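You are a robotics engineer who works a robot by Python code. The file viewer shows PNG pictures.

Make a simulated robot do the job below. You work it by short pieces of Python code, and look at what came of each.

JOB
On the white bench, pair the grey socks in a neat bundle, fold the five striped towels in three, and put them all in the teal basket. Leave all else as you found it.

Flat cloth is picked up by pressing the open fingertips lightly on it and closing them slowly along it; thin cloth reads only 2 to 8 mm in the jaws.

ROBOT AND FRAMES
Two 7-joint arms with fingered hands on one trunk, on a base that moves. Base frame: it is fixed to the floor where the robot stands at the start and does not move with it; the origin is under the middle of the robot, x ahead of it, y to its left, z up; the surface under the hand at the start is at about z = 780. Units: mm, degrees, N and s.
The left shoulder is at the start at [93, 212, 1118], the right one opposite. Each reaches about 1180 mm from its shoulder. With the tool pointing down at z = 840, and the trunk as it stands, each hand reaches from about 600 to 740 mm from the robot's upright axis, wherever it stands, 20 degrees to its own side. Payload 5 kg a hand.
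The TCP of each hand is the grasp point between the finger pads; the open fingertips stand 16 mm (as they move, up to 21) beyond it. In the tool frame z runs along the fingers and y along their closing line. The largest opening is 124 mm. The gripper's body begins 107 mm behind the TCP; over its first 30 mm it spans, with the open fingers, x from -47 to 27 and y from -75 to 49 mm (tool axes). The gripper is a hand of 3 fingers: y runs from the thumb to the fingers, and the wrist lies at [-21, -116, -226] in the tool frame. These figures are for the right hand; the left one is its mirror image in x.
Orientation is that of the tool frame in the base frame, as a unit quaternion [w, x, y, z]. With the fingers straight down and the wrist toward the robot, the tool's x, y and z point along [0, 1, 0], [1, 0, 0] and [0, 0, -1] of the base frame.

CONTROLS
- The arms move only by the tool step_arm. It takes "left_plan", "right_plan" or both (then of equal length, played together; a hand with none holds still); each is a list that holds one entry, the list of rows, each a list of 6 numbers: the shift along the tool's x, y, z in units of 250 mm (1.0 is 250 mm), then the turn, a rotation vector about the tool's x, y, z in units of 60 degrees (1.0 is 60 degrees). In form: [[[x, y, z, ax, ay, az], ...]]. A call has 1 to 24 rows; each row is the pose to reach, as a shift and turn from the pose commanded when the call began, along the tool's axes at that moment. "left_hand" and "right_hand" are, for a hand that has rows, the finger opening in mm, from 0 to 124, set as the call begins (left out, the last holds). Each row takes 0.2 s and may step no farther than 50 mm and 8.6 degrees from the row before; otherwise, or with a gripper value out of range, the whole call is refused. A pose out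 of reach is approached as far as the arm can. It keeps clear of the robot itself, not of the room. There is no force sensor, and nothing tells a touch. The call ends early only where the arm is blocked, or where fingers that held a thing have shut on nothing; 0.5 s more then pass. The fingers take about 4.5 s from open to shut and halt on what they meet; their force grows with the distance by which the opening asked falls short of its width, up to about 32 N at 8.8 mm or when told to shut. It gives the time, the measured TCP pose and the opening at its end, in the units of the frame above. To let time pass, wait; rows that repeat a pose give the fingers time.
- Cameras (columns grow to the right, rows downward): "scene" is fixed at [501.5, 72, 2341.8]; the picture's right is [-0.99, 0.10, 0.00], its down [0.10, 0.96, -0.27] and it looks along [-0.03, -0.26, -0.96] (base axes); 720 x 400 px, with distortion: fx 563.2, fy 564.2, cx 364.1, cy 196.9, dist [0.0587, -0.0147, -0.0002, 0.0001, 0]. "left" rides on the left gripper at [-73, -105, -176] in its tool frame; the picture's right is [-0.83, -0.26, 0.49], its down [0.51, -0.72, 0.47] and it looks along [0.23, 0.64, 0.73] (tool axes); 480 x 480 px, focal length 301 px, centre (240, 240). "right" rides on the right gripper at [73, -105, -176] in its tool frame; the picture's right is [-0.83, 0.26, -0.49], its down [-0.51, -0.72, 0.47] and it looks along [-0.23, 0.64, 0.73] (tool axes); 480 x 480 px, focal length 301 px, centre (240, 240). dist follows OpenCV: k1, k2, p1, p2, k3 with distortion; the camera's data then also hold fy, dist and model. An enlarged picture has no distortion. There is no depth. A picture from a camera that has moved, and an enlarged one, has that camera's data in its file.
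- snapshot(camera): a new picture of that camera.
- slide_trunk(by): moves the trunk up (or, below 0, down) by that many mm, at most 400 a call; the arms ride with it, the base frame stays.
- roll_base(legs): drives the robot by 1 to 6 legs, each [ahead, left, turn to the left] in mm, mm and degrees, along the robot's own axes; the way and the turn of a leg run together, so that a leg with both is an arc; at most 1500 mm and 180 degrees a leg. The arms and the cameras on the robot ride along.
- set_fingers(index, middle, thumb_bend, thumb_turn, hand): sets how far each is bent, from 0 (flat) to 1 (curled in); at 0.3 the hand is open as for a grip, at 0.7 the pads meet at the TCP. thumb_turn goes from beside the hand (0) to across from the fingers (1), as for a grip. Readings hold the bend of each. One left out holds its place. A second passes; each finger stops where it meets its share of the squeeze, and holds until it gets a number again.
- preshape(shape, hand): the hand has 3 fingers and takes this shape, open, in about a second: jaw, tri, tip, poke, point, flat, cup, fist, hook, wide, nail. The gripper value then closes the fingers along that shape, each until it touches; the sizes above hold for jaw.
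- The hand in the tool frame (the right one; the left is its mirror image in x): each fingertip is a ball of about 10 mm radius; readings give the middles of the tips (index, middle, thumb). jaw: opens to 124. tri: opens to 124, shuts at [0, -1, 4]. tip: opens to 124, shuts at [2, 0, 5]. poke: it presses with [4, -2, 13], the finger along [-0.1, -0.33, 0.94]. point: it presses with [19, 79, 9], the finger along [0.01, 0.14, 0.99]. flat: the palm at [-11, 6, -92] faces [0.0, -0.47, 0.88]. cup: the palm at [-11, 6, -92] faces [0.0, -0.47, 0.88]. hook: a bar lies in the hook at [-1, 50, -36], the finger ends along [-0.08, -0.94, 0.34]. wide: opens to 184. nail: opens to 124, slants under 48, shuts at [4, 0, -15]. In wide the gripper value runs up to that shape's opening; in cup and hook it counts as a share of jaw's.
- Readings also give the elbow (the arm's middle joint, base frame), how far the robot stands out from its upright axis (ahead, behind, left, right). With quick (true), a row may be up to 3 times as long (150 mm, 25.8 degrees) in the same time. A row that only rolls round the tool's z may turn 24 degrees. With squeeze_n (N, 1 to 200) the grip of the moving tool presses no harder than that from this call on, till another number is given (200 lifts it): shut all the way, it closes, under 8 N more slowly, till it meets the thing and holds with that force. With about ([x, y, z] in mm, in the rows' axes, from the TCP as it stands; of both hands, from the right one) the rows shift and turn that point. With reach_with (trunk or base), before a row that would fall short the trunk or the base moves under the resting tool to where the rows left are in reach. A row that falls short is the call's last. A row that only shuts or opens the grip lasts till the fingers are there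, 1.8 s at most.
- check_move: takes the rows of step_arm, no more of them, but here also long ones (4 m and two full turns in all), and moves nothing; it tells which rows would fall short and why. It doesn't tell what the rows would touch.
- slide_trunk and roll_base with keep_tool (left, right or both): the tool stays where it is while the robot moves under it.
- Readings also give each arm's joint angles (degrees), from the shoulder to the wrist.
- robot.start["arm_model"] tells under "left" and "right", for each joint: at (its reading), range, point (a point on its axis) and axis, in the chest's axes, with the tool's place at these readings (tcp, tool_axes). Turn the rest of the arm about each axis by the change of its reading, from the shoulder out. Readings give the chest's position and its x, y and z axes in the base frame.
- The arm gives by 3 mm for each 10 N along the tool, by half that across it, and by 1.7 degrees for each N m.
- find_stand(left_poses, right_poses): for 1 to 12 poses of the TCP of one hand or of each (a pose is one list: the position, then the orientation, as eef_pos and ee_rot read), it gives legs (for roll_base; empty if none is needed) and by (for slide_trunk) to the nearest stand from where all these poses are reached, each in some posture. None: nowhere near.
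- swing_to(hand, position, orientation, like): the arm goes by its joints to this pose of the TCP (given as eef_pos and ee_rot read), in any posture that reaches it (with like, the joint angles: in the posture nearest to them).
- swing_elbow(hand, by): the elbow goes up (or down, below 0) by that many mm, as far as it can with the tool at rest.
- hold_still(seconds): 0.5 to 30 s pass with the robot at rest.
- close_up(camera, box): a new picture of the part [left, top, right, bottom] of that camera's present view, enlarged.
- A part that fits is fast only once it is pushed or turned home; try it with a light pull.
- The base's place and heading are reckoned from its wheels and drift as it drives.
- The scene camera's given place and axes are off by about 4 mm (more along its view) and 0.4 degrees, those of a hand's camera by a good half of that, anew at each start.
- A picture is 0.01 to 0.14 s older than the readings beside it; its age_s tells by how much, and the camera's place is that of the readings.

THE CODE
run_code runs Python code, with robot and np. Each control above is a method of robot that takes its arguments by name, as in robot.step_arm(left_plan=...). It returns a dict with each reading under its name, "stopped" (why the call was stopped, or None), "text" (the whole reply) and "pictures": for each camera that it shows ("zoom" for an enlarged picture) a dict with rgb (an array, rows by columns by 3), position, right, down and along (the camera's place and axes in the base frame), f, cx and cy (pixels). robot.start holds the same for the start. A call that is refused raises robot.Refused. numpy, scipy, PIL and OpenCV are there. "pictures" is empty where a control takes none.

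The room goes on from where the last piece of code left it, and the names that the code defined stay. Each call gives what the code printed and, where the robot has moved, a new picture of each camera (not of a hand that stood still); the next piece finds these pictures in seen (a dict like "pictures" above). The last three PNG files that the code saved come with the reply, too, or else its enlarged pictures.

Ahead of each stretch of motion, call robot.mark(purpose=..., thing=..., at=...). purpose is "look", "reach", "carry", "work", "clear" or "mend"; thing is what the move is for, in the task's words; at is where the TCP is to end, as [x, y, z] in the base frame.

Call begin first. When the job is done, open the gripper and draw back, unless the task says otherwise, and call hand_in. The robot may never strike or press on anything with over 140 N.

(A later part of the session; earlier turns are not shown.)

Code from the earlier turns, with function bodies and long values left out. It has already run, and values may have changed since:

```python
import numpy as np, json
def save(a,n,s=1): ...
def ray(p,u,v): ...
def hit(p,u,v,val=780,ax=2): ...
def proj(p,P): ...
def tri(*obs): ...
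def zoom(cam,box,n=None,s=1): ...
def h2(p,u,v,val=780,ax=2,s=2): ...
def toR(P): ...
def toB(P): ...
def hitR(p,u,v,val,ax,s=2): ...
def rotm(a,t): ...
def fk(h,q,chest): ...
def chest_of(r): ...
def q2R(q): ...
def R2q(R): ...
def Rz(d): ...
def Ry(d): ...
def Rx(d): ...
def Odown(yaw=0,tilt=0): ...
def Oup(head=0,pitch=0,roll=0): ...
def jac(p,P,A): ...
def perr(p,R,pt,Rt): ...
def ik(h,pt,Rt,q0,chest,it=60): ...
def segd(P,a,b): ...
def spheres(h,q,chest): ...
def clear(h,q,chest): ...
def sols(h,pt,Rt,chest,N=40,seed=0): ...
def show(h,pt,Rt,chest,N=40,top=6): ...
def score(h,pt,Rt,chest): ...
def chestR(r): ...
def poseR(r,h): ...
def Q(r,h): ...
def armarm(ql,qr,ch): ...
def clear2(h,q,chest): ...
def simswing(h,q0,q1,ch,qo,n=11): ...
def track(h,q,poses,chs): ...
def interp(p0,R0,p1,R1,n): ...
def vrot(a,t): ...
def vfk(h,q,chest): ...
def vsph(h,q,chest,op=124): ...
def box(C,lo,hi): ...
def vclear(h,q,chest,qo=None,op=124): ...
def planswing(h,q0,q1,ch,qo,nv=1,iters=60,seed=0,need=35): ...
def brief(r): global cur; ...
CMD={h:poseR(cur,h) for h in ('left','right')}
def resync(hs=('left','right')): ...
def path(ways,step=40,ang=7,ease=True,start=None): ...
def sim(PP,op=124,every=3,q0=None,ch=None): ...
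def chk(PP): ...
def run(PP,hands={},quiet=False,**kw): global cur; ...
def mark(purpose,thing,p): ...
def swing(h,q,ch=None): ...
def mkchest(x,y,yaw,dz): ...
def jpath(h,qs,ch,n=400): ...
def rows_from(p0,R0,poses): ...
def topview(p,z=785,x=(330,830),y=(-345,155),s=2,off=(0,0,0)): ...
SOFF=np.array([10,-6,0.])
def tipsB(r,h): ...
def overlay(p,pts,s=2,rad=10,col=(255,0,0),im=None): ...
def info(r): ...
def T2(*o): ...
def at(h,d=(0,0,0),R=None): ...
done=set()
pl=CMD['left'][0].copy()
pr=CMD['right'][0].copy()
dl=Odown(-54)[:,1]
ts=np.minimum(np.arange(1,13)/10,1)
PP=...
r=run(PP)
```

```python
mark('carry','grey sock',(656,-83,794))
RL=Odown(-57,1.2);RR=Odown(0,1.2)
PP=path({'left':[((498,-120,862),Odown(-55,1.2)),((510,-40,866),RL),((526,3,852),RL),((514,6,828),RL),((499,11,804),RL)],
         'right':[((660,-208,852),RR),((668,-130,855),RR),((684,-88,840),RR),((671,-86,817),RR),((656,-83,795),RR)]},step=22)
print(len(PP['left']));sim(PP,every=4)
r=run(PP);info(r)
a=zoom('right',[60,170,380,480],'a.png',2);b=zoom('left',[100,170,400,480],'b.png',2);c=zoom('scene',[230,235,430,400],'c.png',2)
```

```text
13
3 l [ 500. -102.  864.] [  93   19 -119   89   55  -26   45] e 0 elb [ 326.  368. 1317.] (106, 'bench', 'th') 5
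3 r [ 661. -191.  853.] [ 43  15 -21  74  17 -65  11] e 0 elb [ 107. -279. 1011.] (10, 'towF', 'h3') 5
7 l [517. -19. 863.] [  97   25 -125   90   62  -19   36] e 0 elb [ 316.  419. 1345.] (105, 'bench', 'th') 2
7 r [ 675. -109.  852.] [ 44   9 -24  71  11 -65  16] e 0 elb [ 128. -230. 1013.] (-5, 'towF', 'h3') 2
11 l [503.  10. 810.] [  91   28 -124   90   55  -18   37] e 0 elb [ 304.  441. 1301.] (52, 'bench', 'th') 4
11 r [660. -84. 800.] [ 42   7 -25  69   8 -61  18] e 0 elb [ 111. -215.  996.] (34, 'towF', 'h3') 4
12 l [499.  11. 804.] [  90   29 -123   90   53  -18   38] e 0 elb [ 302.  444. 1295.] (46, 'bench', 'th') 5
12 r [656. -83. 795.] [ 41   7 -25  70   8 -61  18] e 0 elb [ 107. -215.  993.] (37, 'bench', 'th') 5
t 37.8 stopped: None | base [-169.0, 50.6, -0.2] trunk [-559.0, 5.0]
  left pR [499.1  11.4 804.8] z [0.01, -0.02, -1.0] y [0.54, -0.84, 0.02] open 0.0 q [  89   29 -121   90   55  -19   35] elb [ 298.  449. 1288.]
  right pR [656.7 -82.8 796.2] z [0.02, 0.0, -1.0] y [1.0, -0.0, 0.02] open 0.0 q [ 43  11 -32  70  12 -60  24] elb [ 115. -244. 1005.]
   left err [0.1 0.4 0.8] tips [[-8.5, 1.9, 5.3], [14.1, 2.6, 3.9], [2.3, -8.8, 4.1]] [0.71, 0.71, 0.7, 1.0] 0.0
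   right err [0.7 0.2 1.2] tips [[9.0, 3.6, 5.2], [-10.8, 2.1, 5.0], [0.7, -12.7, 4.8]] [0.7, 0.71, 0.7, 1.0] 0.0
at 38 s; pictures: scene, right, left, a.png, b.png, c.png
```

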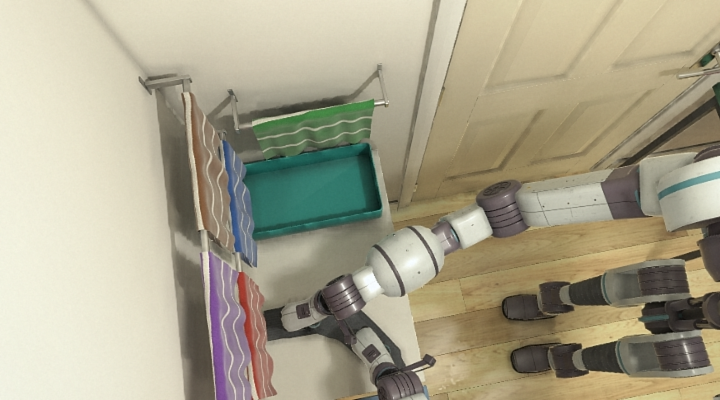

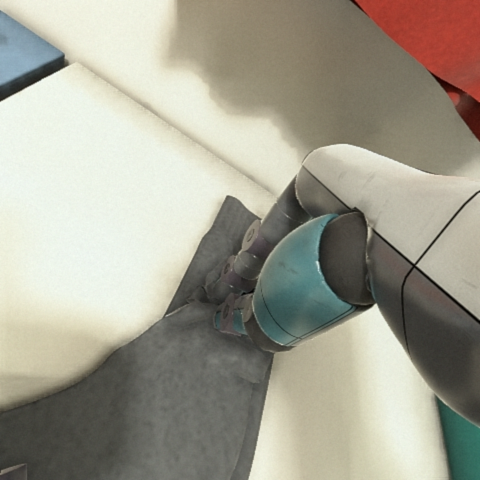

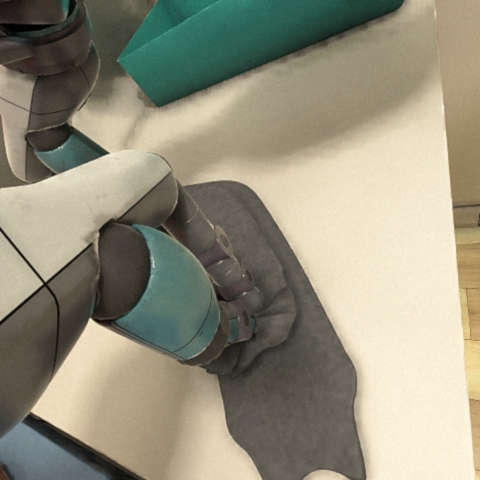

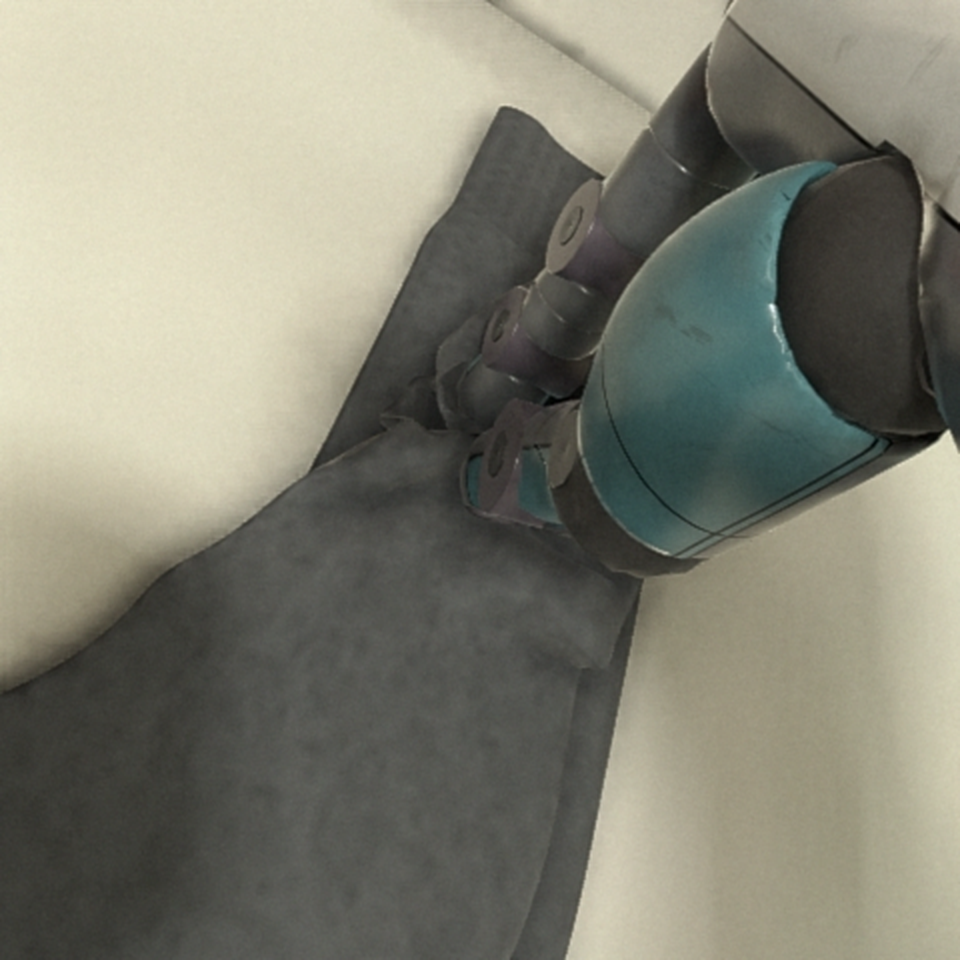

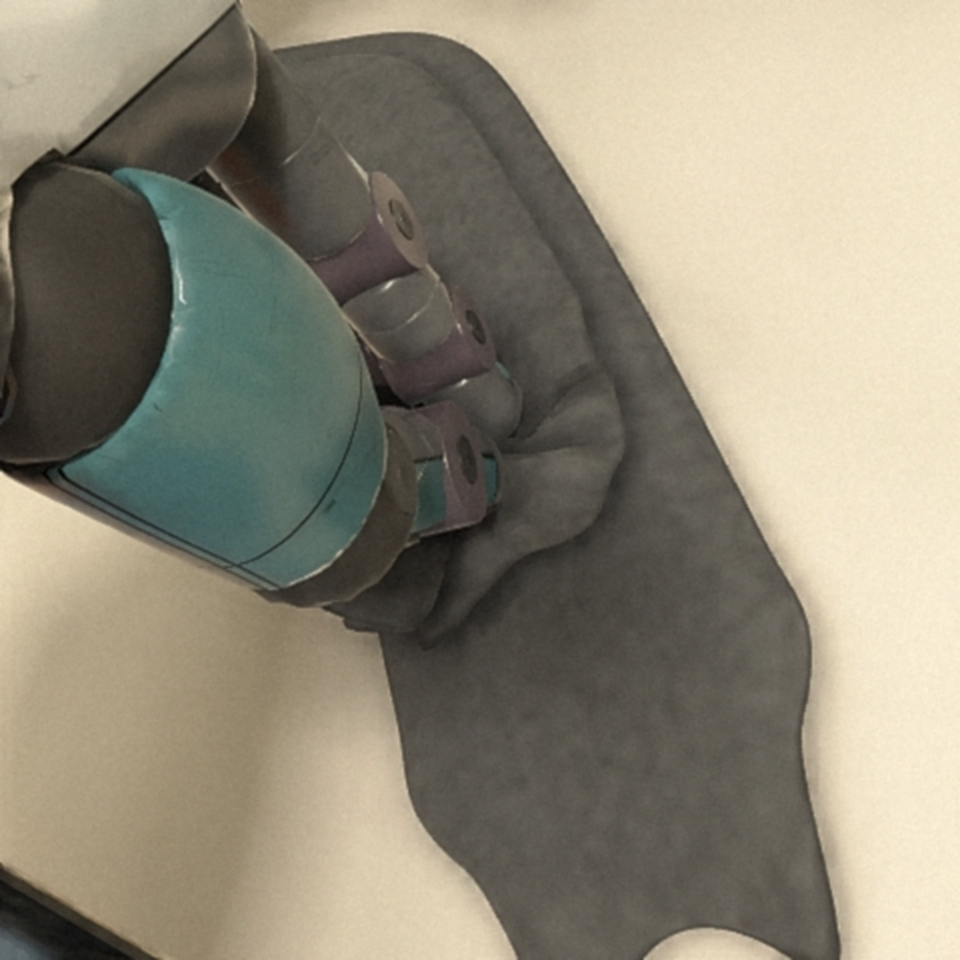

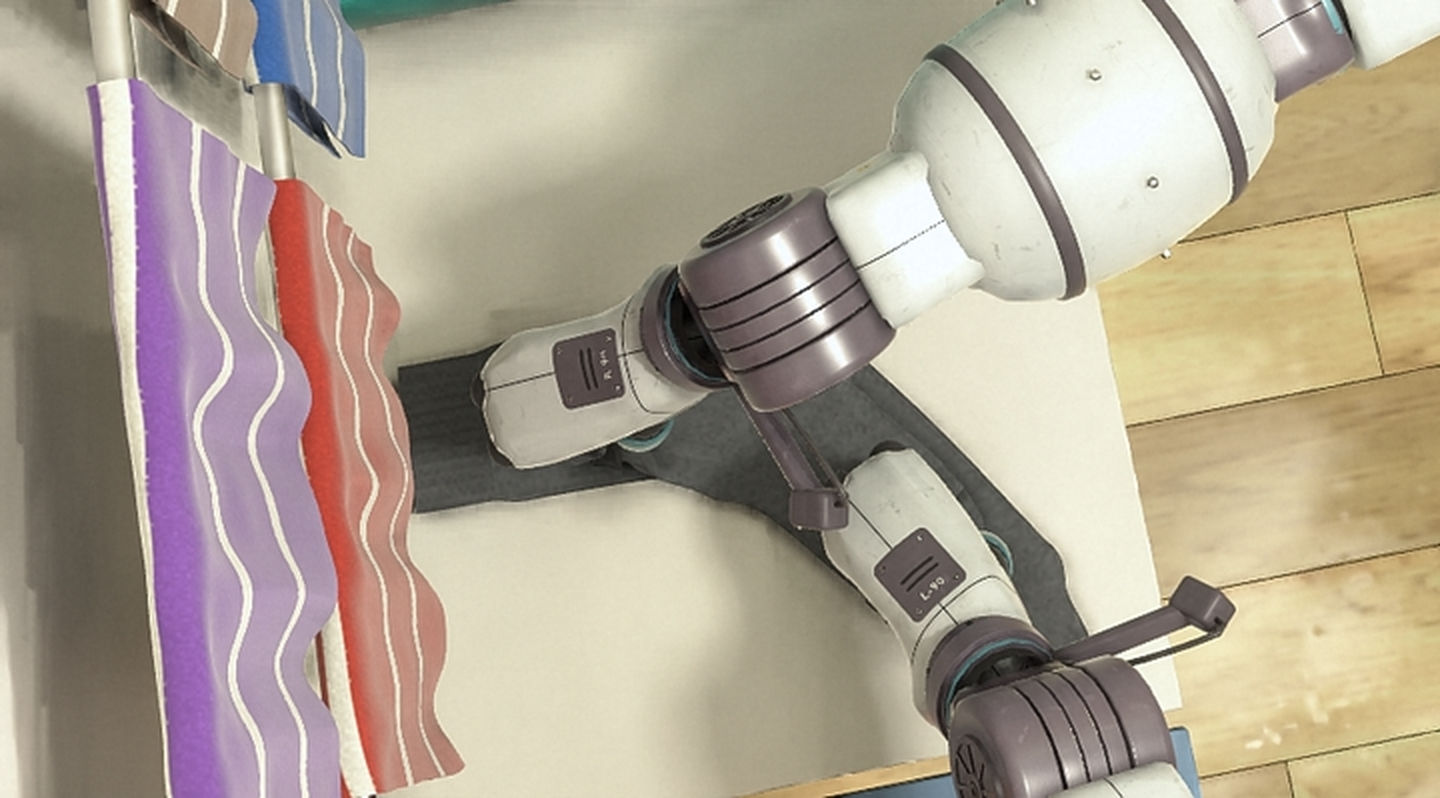

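```python
mark('clear','grey sock',(620,-170,880))
pl=CMD['left'][0].copy();pr=CMD['right'][0].copy();dl=RL[:,1].copy();dl[2]=0;pl[2]=802.5;pr[2]=794
ts=np.minimum(np.arange(1,12)/10,1)
PP={'left':[(pl-dl*28*t,RL) for t in ts],'right':[(pr+np.array([28*t,0,0]),RR) for t in ts]}
for d in (8,20): 
    PP['left'].append((pl-dl*28+[0,0,d],RL));PP['right'].append((pr+np.array([28,0,d]),RR))
r=run(PP,hands={'left':58,'right':58});info(r)
a=zoom('right',[60,170,380,480],'a.png',2);b=zoom('left',[100,170,400,480],'b.png',2);c=zoom('scene',[230,235,430,400],'c.png',2)
```

```text
t 41.9 stopped: None | base [-169.1, 50.7, -0.2] trunk [-559.0, 5.0]
  left pR [483.9  34.9 823.5] z [0.01, -0.02, -1.0] y [0.54, -0.84, 0.02] open 56.1 q [  90   33 -121   95   53  -20   35] elb [ 287.  479. 1300.]
  right pR [684.4 -82.8 815.7] z [0.02, 0.0, -1.0] y [1.0, -0.0, 0.02] open 57.2 q [ 47  10 -32  66  13 -60  22] elb [ 140. -234. 1024.]
   left err [0.2 0.5 1. ] tips [[-7.6, 38.3, 5.2], [14.9, 39.4, 5.1], [0.2, -39.7, 4.1]] [0.52, 0.51, 0.53, 1.0] 56.1
   right err [0.4 0.2 1.7] tips [[8.5, 38.5, 3.7], [-16.2, 38.3, 4.5], [-0.1, -40.2, 3.2]] [0.52, 0.52, 0.53, 1.0] 57.2
at 42 s; pictures: scene, right, left, a.png, b.png, c.png
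```

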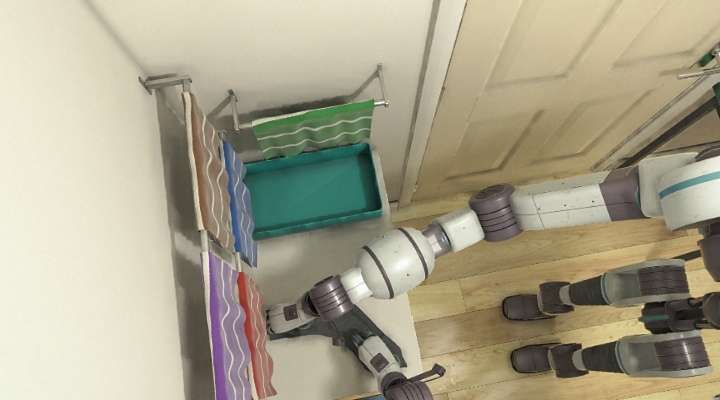

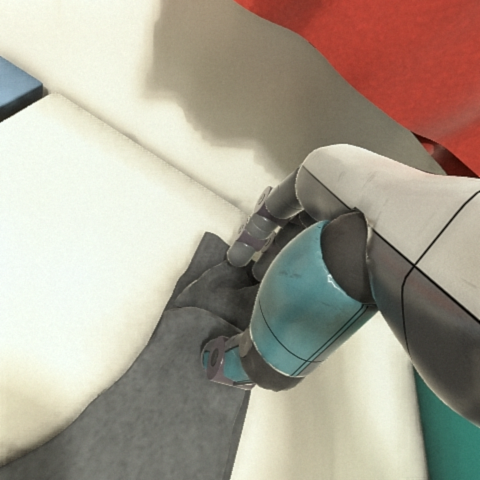

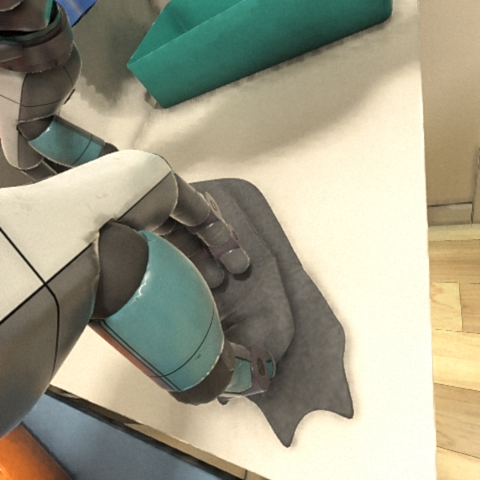

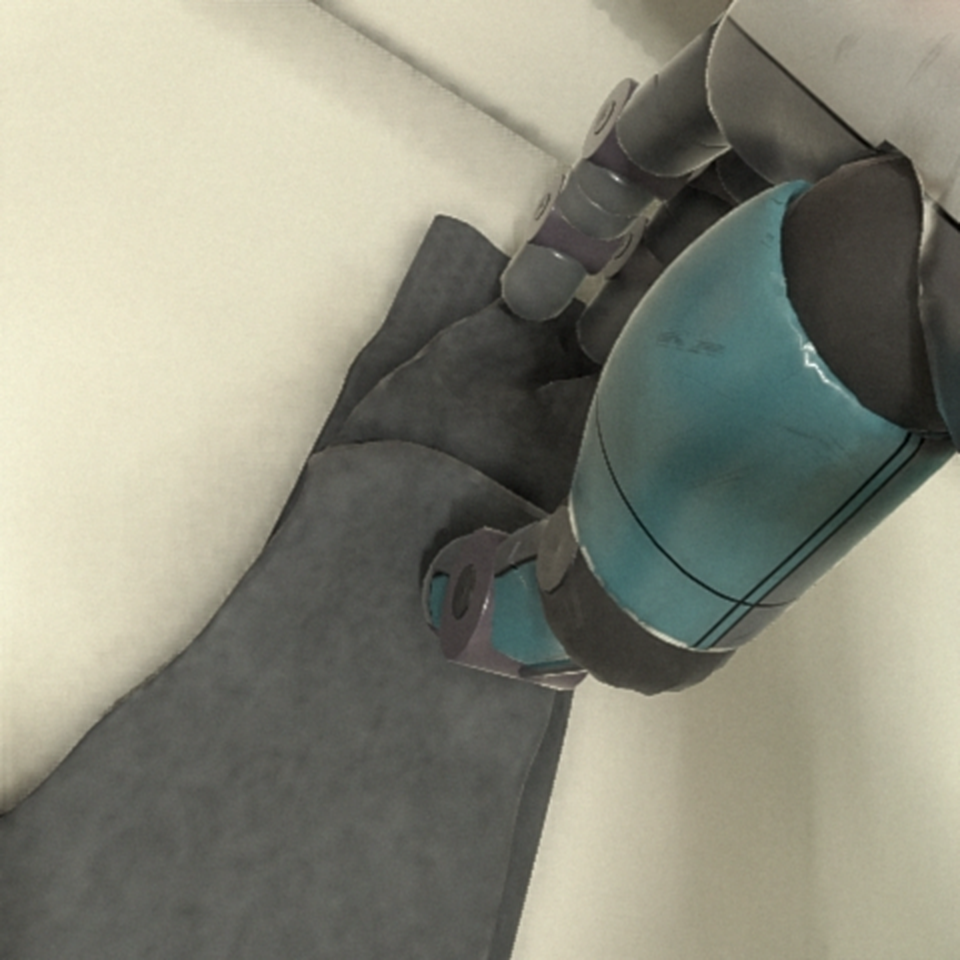

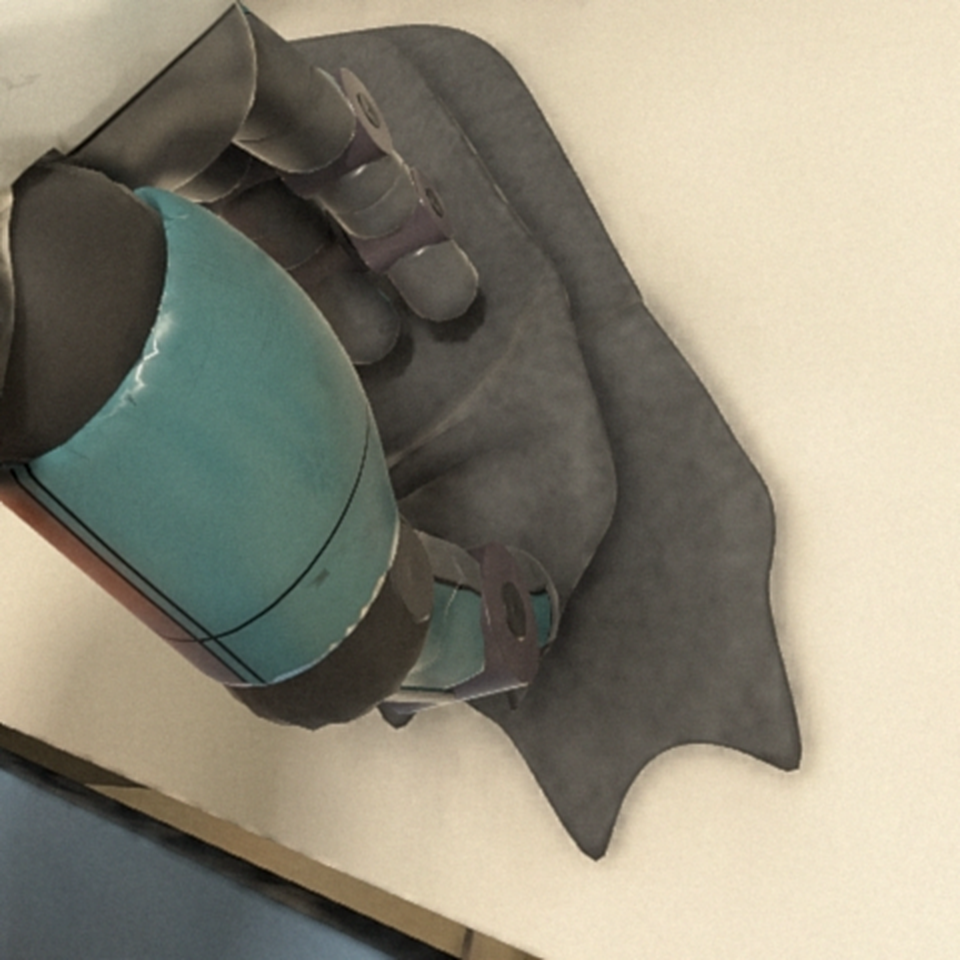

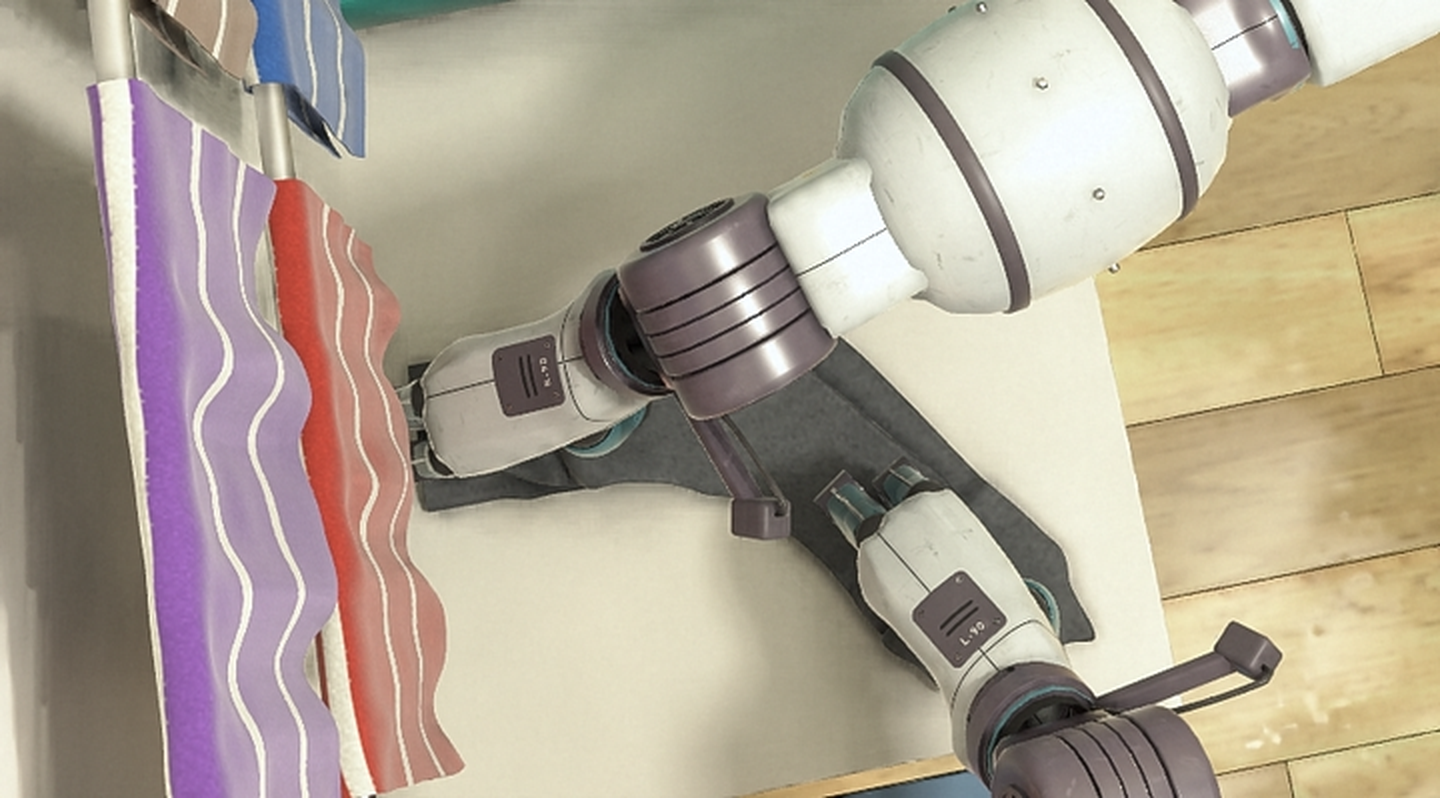

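```python
mark('clear','grey socks',(490,-230,870))
PP=path({'right':[((672,-130,835),Odown(0,2)),((600,-215,860),Odown(3,4)),((490,-240,870),Odown(5,5))]})
r=run(PP)
c=zoom('scene',[230,235,430,400]);a=zoom('right',[0,0,480,480],'a.png',2);b=zoom('left',[0,0,480,480])
save(np.hstack([topview(c,785,s=2,x=(370,800),y=(-170,140),off=SOFF),topview(b,786,s=2,x=(370,800),y=(-170,140)),topview(a,778,s=2,x=(370,800),y=(-170,140))]),'tv.png')
```

```text
t 44.3 stopped: None | base [-169.1, 50.7, -0.2] trunk [-559.0, 5.0]
  left pR [483.8  34.8 823.5] z [0.01, -0.02, -1.0] y [0.54, -0.84, 0.02] open 56.1 q [  90   33 -121   95   53  -20   35] elb [ 287.  479. 1300.]
  right pR [ 490.  -239.7  871.7] z [0.09, 0.01, -1.0] y [0.99, 0.09, 0.09] open 57.2 q [ 24  34 -22 105  26 -65  19] elb [ -53. -417.  998.]
at 44 s; pictures: scene, right, a.png, tv.png
```

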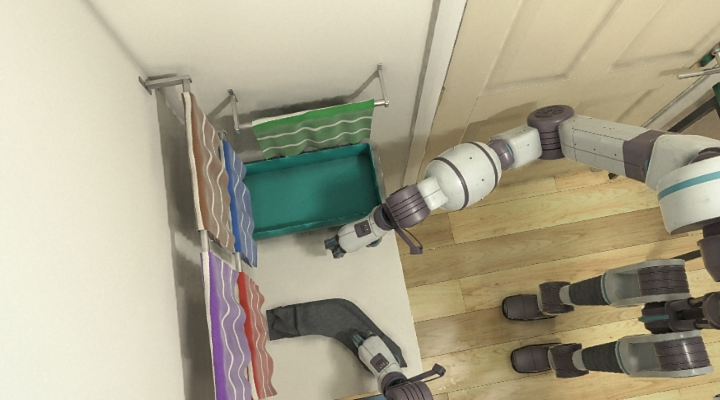

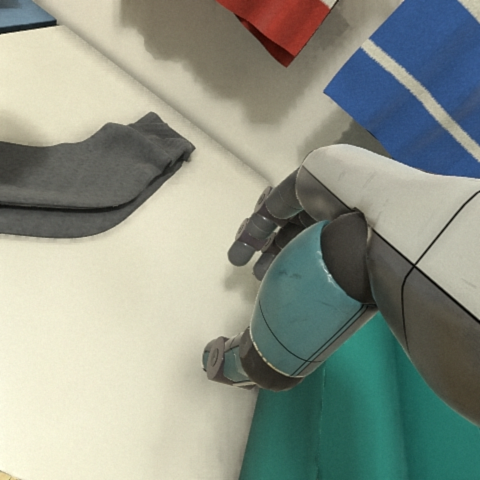

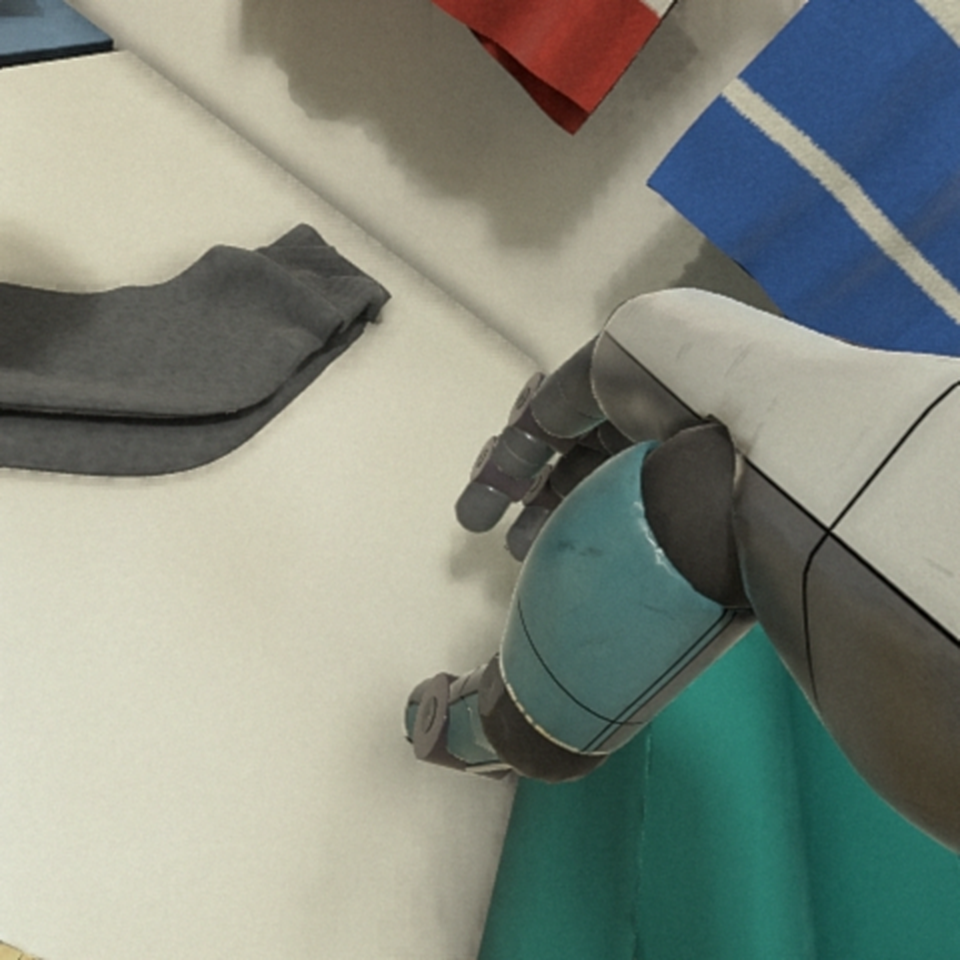

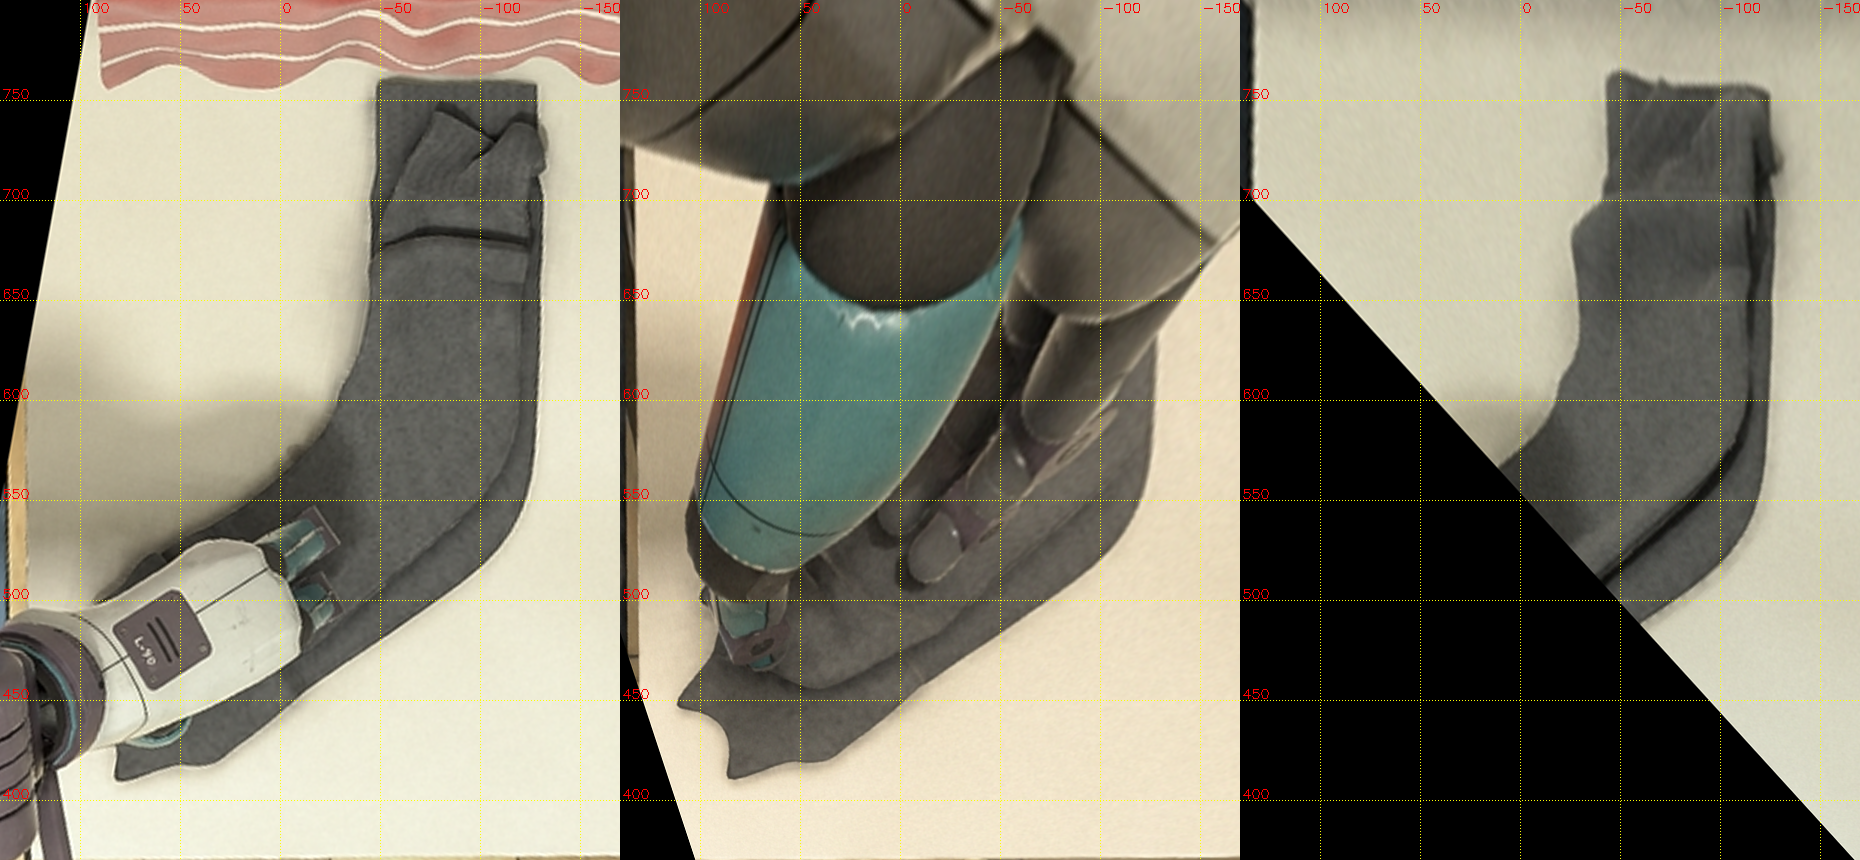

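```python
mark('reach','grey socks',(481,26,799))
RL=Odown(-57,2.5);dl=Odown(-57)[:,1]
p=np.array([467,49,798.5])
PP=path({'left':[((471,45,818),RL),(p+[0,0,6],RL),(p,RL)]},step=10)
r=run(PP,quiet=True);info(r)
ts=np.minimum(np.arange(1,13)/10,1)
r=run({'left':[(p+dl*24*t,RL) for t in ts]},hands={'left':0},quiet=True);info(r)
p0=CMD['left'][0].copy();p1=np.array([676,-84,812.])
F=path({'left':[(p0+[14,-9,26],Odown(-55,2)),(p0+[48,-28,62],Odown(-46,0)),((578,-32,897),Odown(-30,0)),((630,-60,860),Odown(-14,-4)),(p1,Odown(-3,-8))]},step=18)
sim(F,every=2);chk(F)
mark('work','grey socks',p1)
r=run({'left':F['left'][:5]});info(r)
b=zoom('left',[100,170,400,480],'b.png',2)
```

```text
left err [0.7 0.3 3.2] tips [[-7.6, 38.3, 5.2], [14.9, 39.4, 5.1], [0.3, -40.1, 2.4]] [0.52, 0.51, 0.53, 1.0] 56.5
   right err [-0.3  0.4  1.2] tips [[9.5, 38.8, 4.6], [-16.2, 38.3, 4.5], [-0.1, -40.2, 3.2]] [0.52, 0.52, 0.52, 1.0] 57.2
   left err [ 0.4 -0.5  3.7] tips [[-9.3, 3.9, 5.4], [15.5, 6.3, 4.9], [-0.2, -17.6, 4.0]] [0.7, 0.71, 0.69, 1.0] 0.0
   right err [-0.5  0.6  1.4] tips [[9.5, 38.8, 4.6], [-16.2, 38.3, 4.5], [-0.1, -40.2, 3.2]] [0.52, 0.52, 0.52, 1.0] 57.2
1 l [488.  24. 815.] [  87   33 -117   94   50  -22   37] e 0 elb [ 284.  477. 1278.] (56, 'bench', 'th') 198
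3 l [507.  12. 841.] [  88   32 -115   93   51  -26   41] e 0 elb [ 290.  467. 1289.] (83, 'bench', 'th') 181
5 l [530.  -1. 863.] [  89   30 -113   92   52  -32   45] e 0 elb [ 298.  452. 1295.] (106, 'bench', 'th') 155
7 l [554. -17. 886.] [  89   28 -110   90   50  -38   53] e 0 elb [ 304.  436. 1295.] (105, 'towF', 'kn') 130
9 l [579. -33. 897.] [  89   25 -108   87   48  -43   60] e 0 elb [ 311.  412. 1292.] (77, 'towF', 'kn') 114
11 l [605. -47. 883.] [  87   20 -107   80   50  -47   64] e 0 elb [ 319.  374. 1280.] (51, 'towF', 'kn') 110
13 l [630. -60. 860.] [  85   15 -106   71   52  -50   67] e 0 elb [ 322.  332. 1262.] (28, 'towF', 'h3') 90
15 l [653. -72. 838.] [  83   10 -105   61   55  -50   66] e 0 elb [ 320.  290. 1245.] (6, 'towF', 'h3') 77
17 l [672. -82. 816.] [  81    5 -104   50   58  -51   64] e 0 elb [ 314.  247. 1228.] (4, 'towF', 'h3') 77
18 l [676. -84. 812.] [  81    4 -104   48   59  -51   63] e 0 elb [ 313.  238. 1224.] (6, 'towF', 'h3') 78
every row is in reach
left fingertips at the last pose, as now bent (base frame): [[684.0, -39.0, 806.0], [685.0, -14.0, 806.0], [663.0, -31.0, 810.0]]
t 50.4 stopped: None | base [-169.1, 50.6, -0.2] trunk [-559.0, 5.0]
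  left pR [519.    6.1 852. ] z [0.0, -0.0, -1.0] y [0.66, -0.75, 0.0] open 0.0 q [  90   31 -116   92   52  -29   43] elb [ 298.  457. 1298.]
  right pR [ 490.1 -239.9  871.3] z [0.09, 0.01, -1.0] y [0.99, 0.09, 0.09] open 57.2 q [ 24  34 -22 105  26 -65  19] elb [ -53. -417.  998.]
   left err [ 0.3 -0.2 -0. ] tips [[-7.5, 4.5, 4.7], [14.9, 6.1, 4.9], [0.7, -16.7, 3.6]] [0.69, 0.71, 0.68, 1.0] 0.0
   right err [0.1 0.1 1.3] tips [[9.5, 38.8, 4.6], [-16.2, 38.3, 4.5], [-0.1, -40.2, 3.2]] [0.52, 0.52, 0.52, 1.0] 57.2
at 50 s; pictures: scene, left, b.png
```

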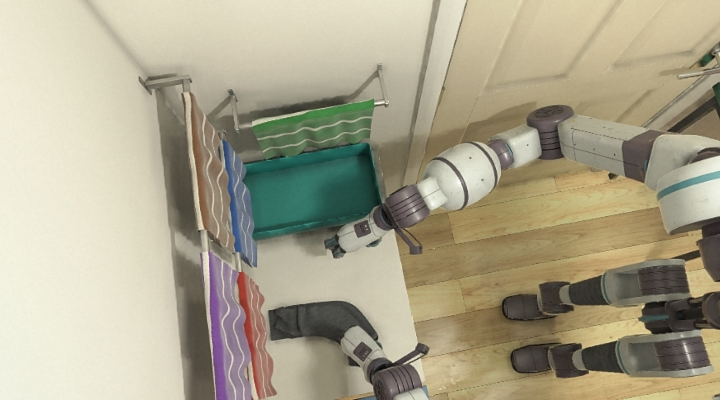

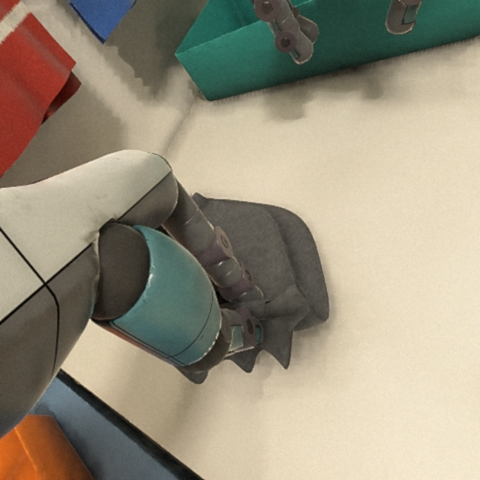

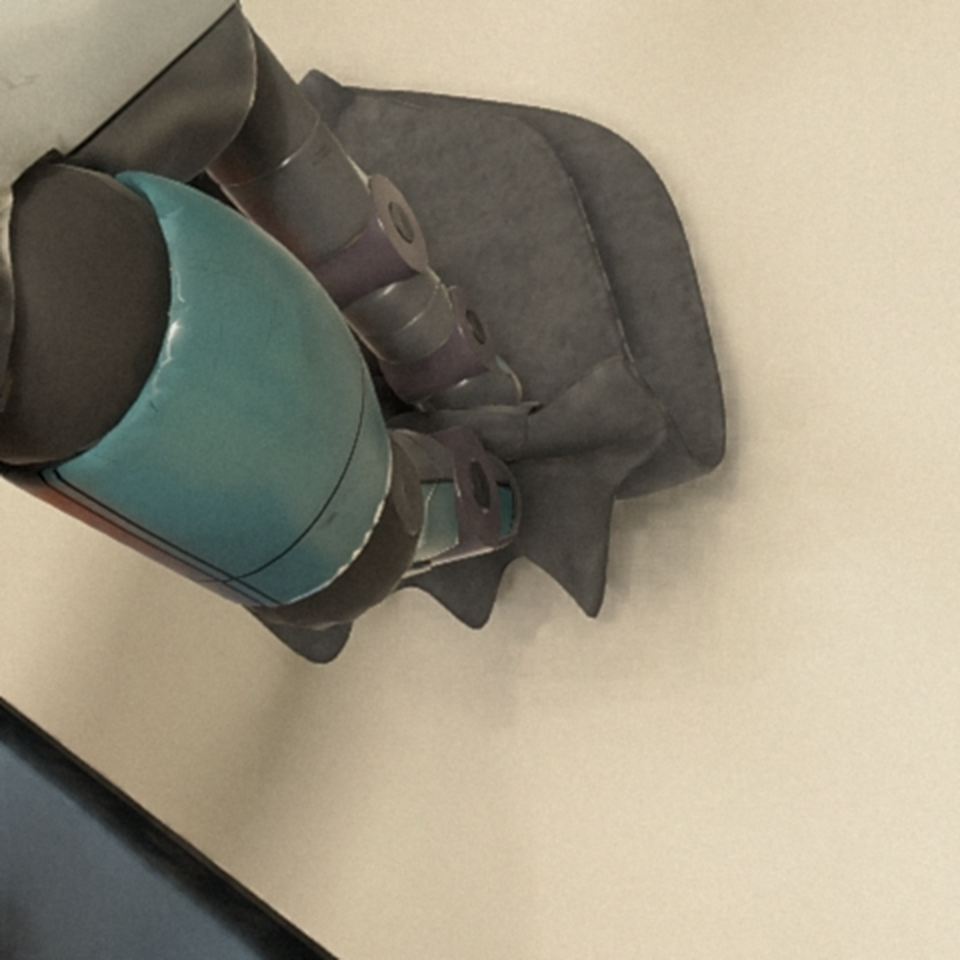

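```python
r=run({'left':F['left'][5:]});info(r)
b=zoom('left',[100,170,400,480],'b.png',2);a=zoom('right',[0,40,260,300],'a.png',2);c=zoom('scene',[230,260,400,380],'c.png',2)
```

```text
t 55.3 stopped: None | base [-169.1, 50.6, -0.2] trunk [-559.0, 5.0]
  left pR [675.7 -83.3 812. ] z [-0.14, 0.01, -0.99] y [0.99, -0.05, -0.14] open 0.0 q [  81    4 -104   48   59  -51   63] elb [ 314.  236. 1225.]
  right pR [ 490.  -239.7  870.8] z [0.09, 0.01, -1.0] y [0.99, 0.09, 0.09] open 57.2 q [ 24  34 -22 105  26 -65  19] elb [ -53. -417.  998.]
   left err [-0.3  0.7  0. ] tips [[-7.5, 4.5, 4.7], [14.9, 6.1, 4.9], [1.3, -17.4, 3.4]] [0.7, 0.71, 0.68, 1.0] 0.0
   right err [0.  0.3 0.8] tips [[9.5, 38.8, 4.6], [-16.2, 38.3, 4.5], [-0.1, -40.2, 3.2]] [0.52, 0.52, 0.52, 1.0] 57.2
at 57 s; pictures: scene, left, b.png, a.png, c.png
```

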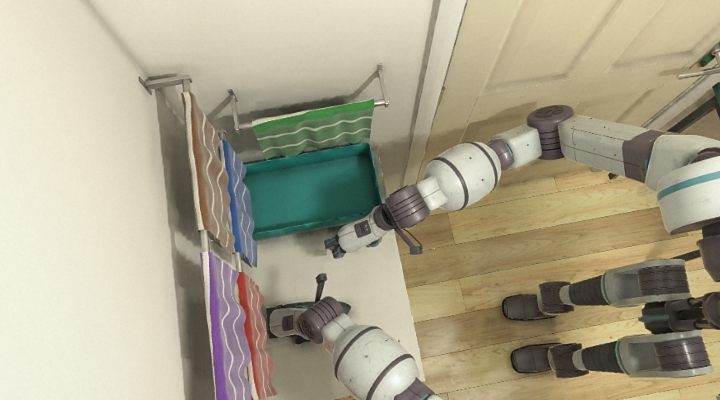

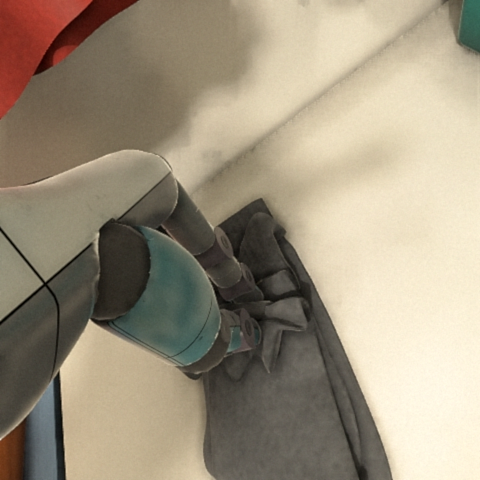

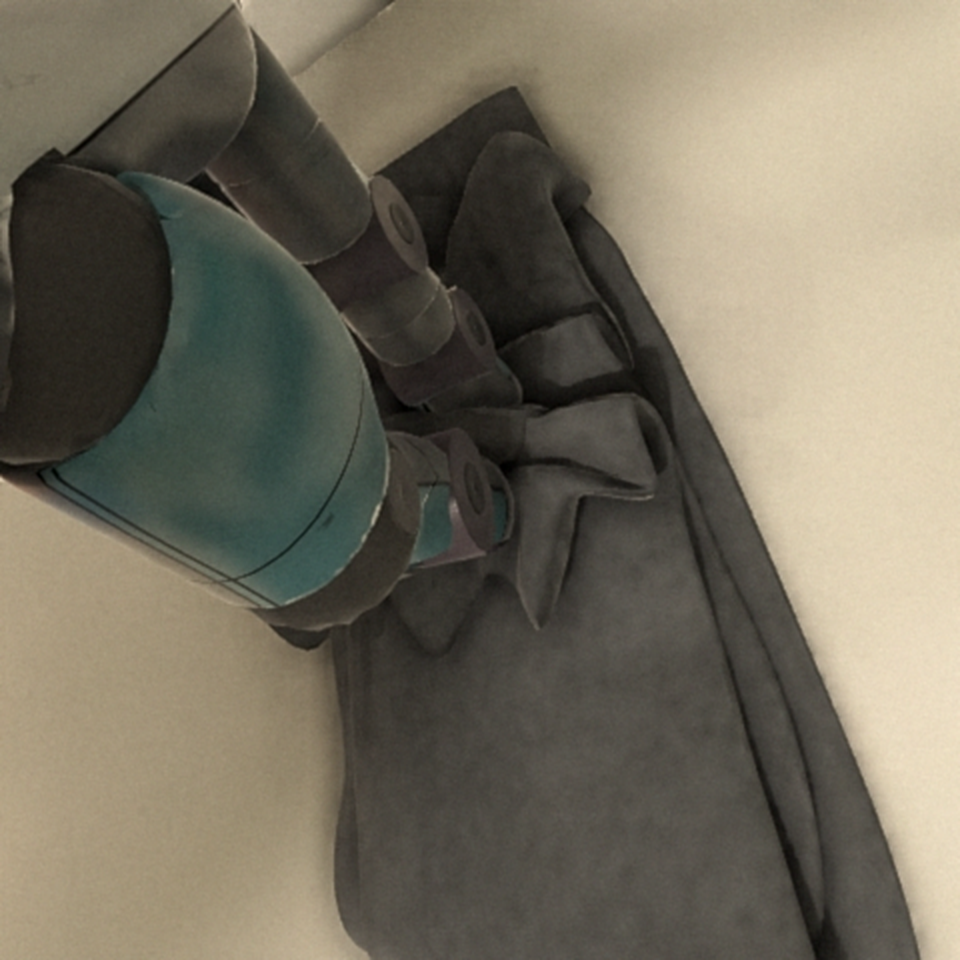

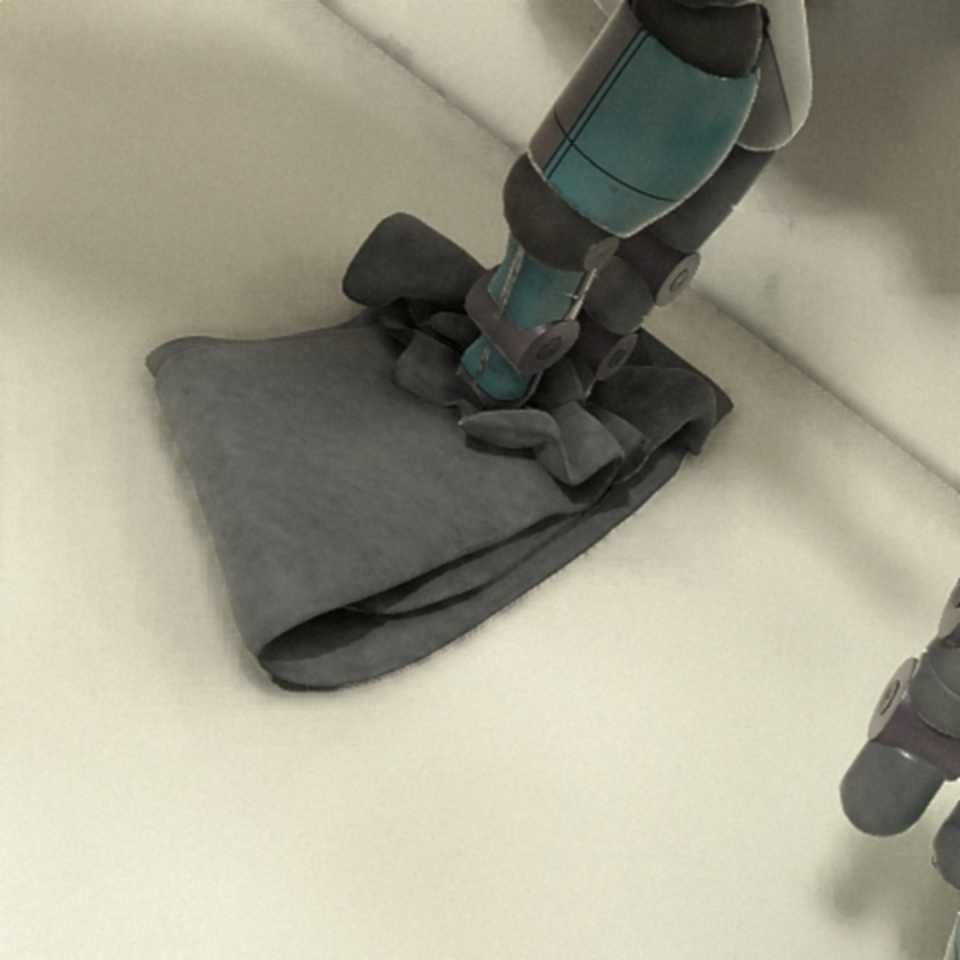

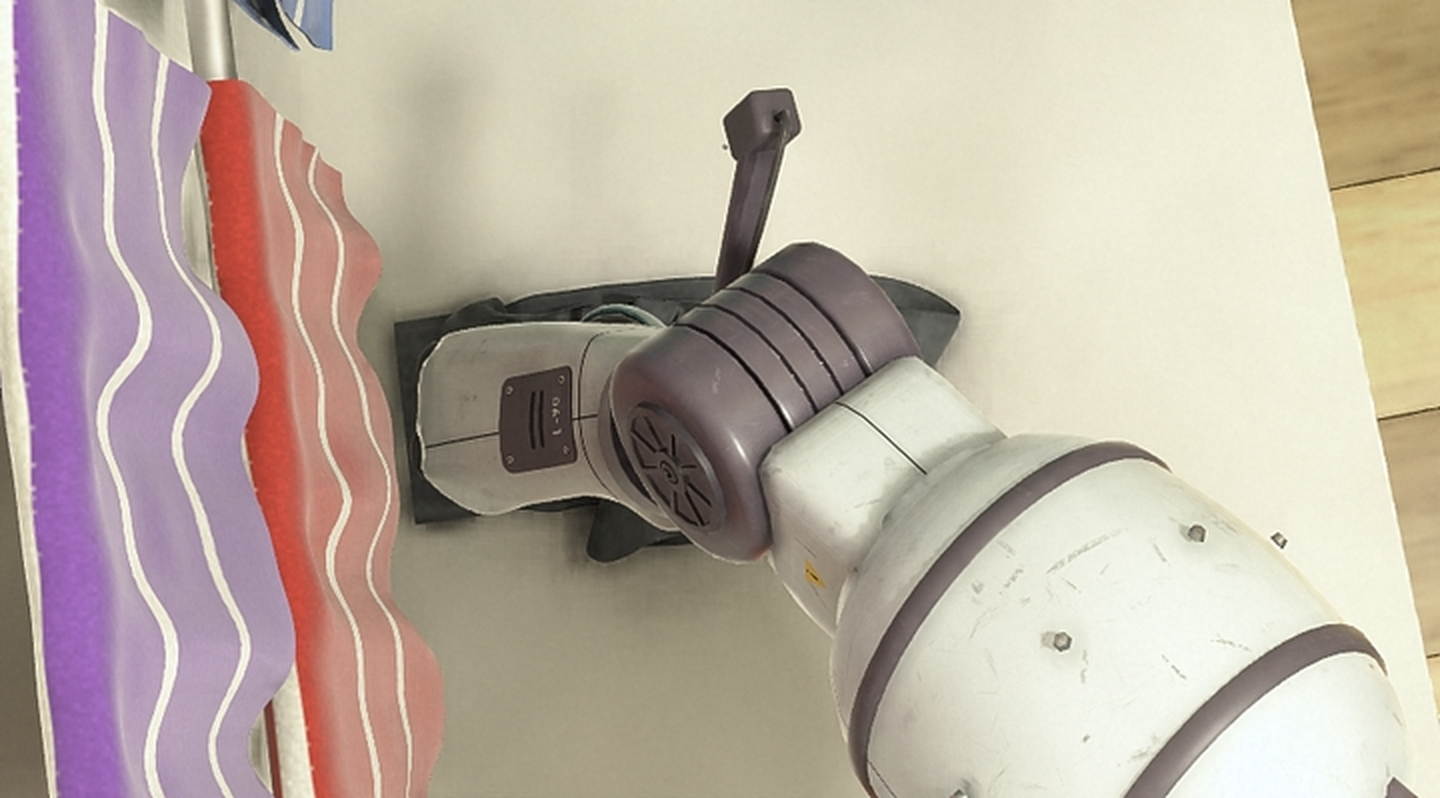

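```python
mark('clear','grey socks',(580,70,900))
p=CMD['left'][0].copy();R=CMD['left'][1]
rows=[(p+[3*k,0,0.5*k],R) for k in range(1,6)]+[(p+[18,0,12],R),(p+[16,4,26],R)]
G=path({'left':[((655,-40,858),Odown(-8,-2)),((570,70,900),Odown(-15,5))]},start={'left':rows[-1]})
r=run({'left':rows+G['left']},hands={'left':40})
c=zoom('scene',[230,260,400,380]);a=zoom('right',[0,40,260,300],'a.png',2);b=zoom('left',[0,0,480,480],'b.png',2)
save(np.hstack([topview(c,790,s=3,x=(490,790),y=(-170,30),off=SOFF),topview(b,790,s=3,x=(490,790),y=(-170,30)),topview(a,782,s=3,x=(490,790),y=(-170,30))]),'tv.png')
```

```text
t 60.3 stopped: None | base [-169.0, 50.6, -0.2] trunk [-559.0, 5.0]
  left pR [569.9  69.7 901.2] z [0.08, -0.02, -1.0] y [0.96, -0.26, 0.09] open 41.1 q [  89   36 -110   98   32  -50   81] elb [ 280.  494. 1299.]
  right pR [ 490.  -239.6  870.7] z [0.09, 0.01, -1.0] y [0.99, 0.09, 0.09] open 57.2 q [ 24  34 -22 105  26 -65  19] elb [ -53. -417.  998.]
at 60 s; pictures: scene, left, a.png, b.png, tv.png
```

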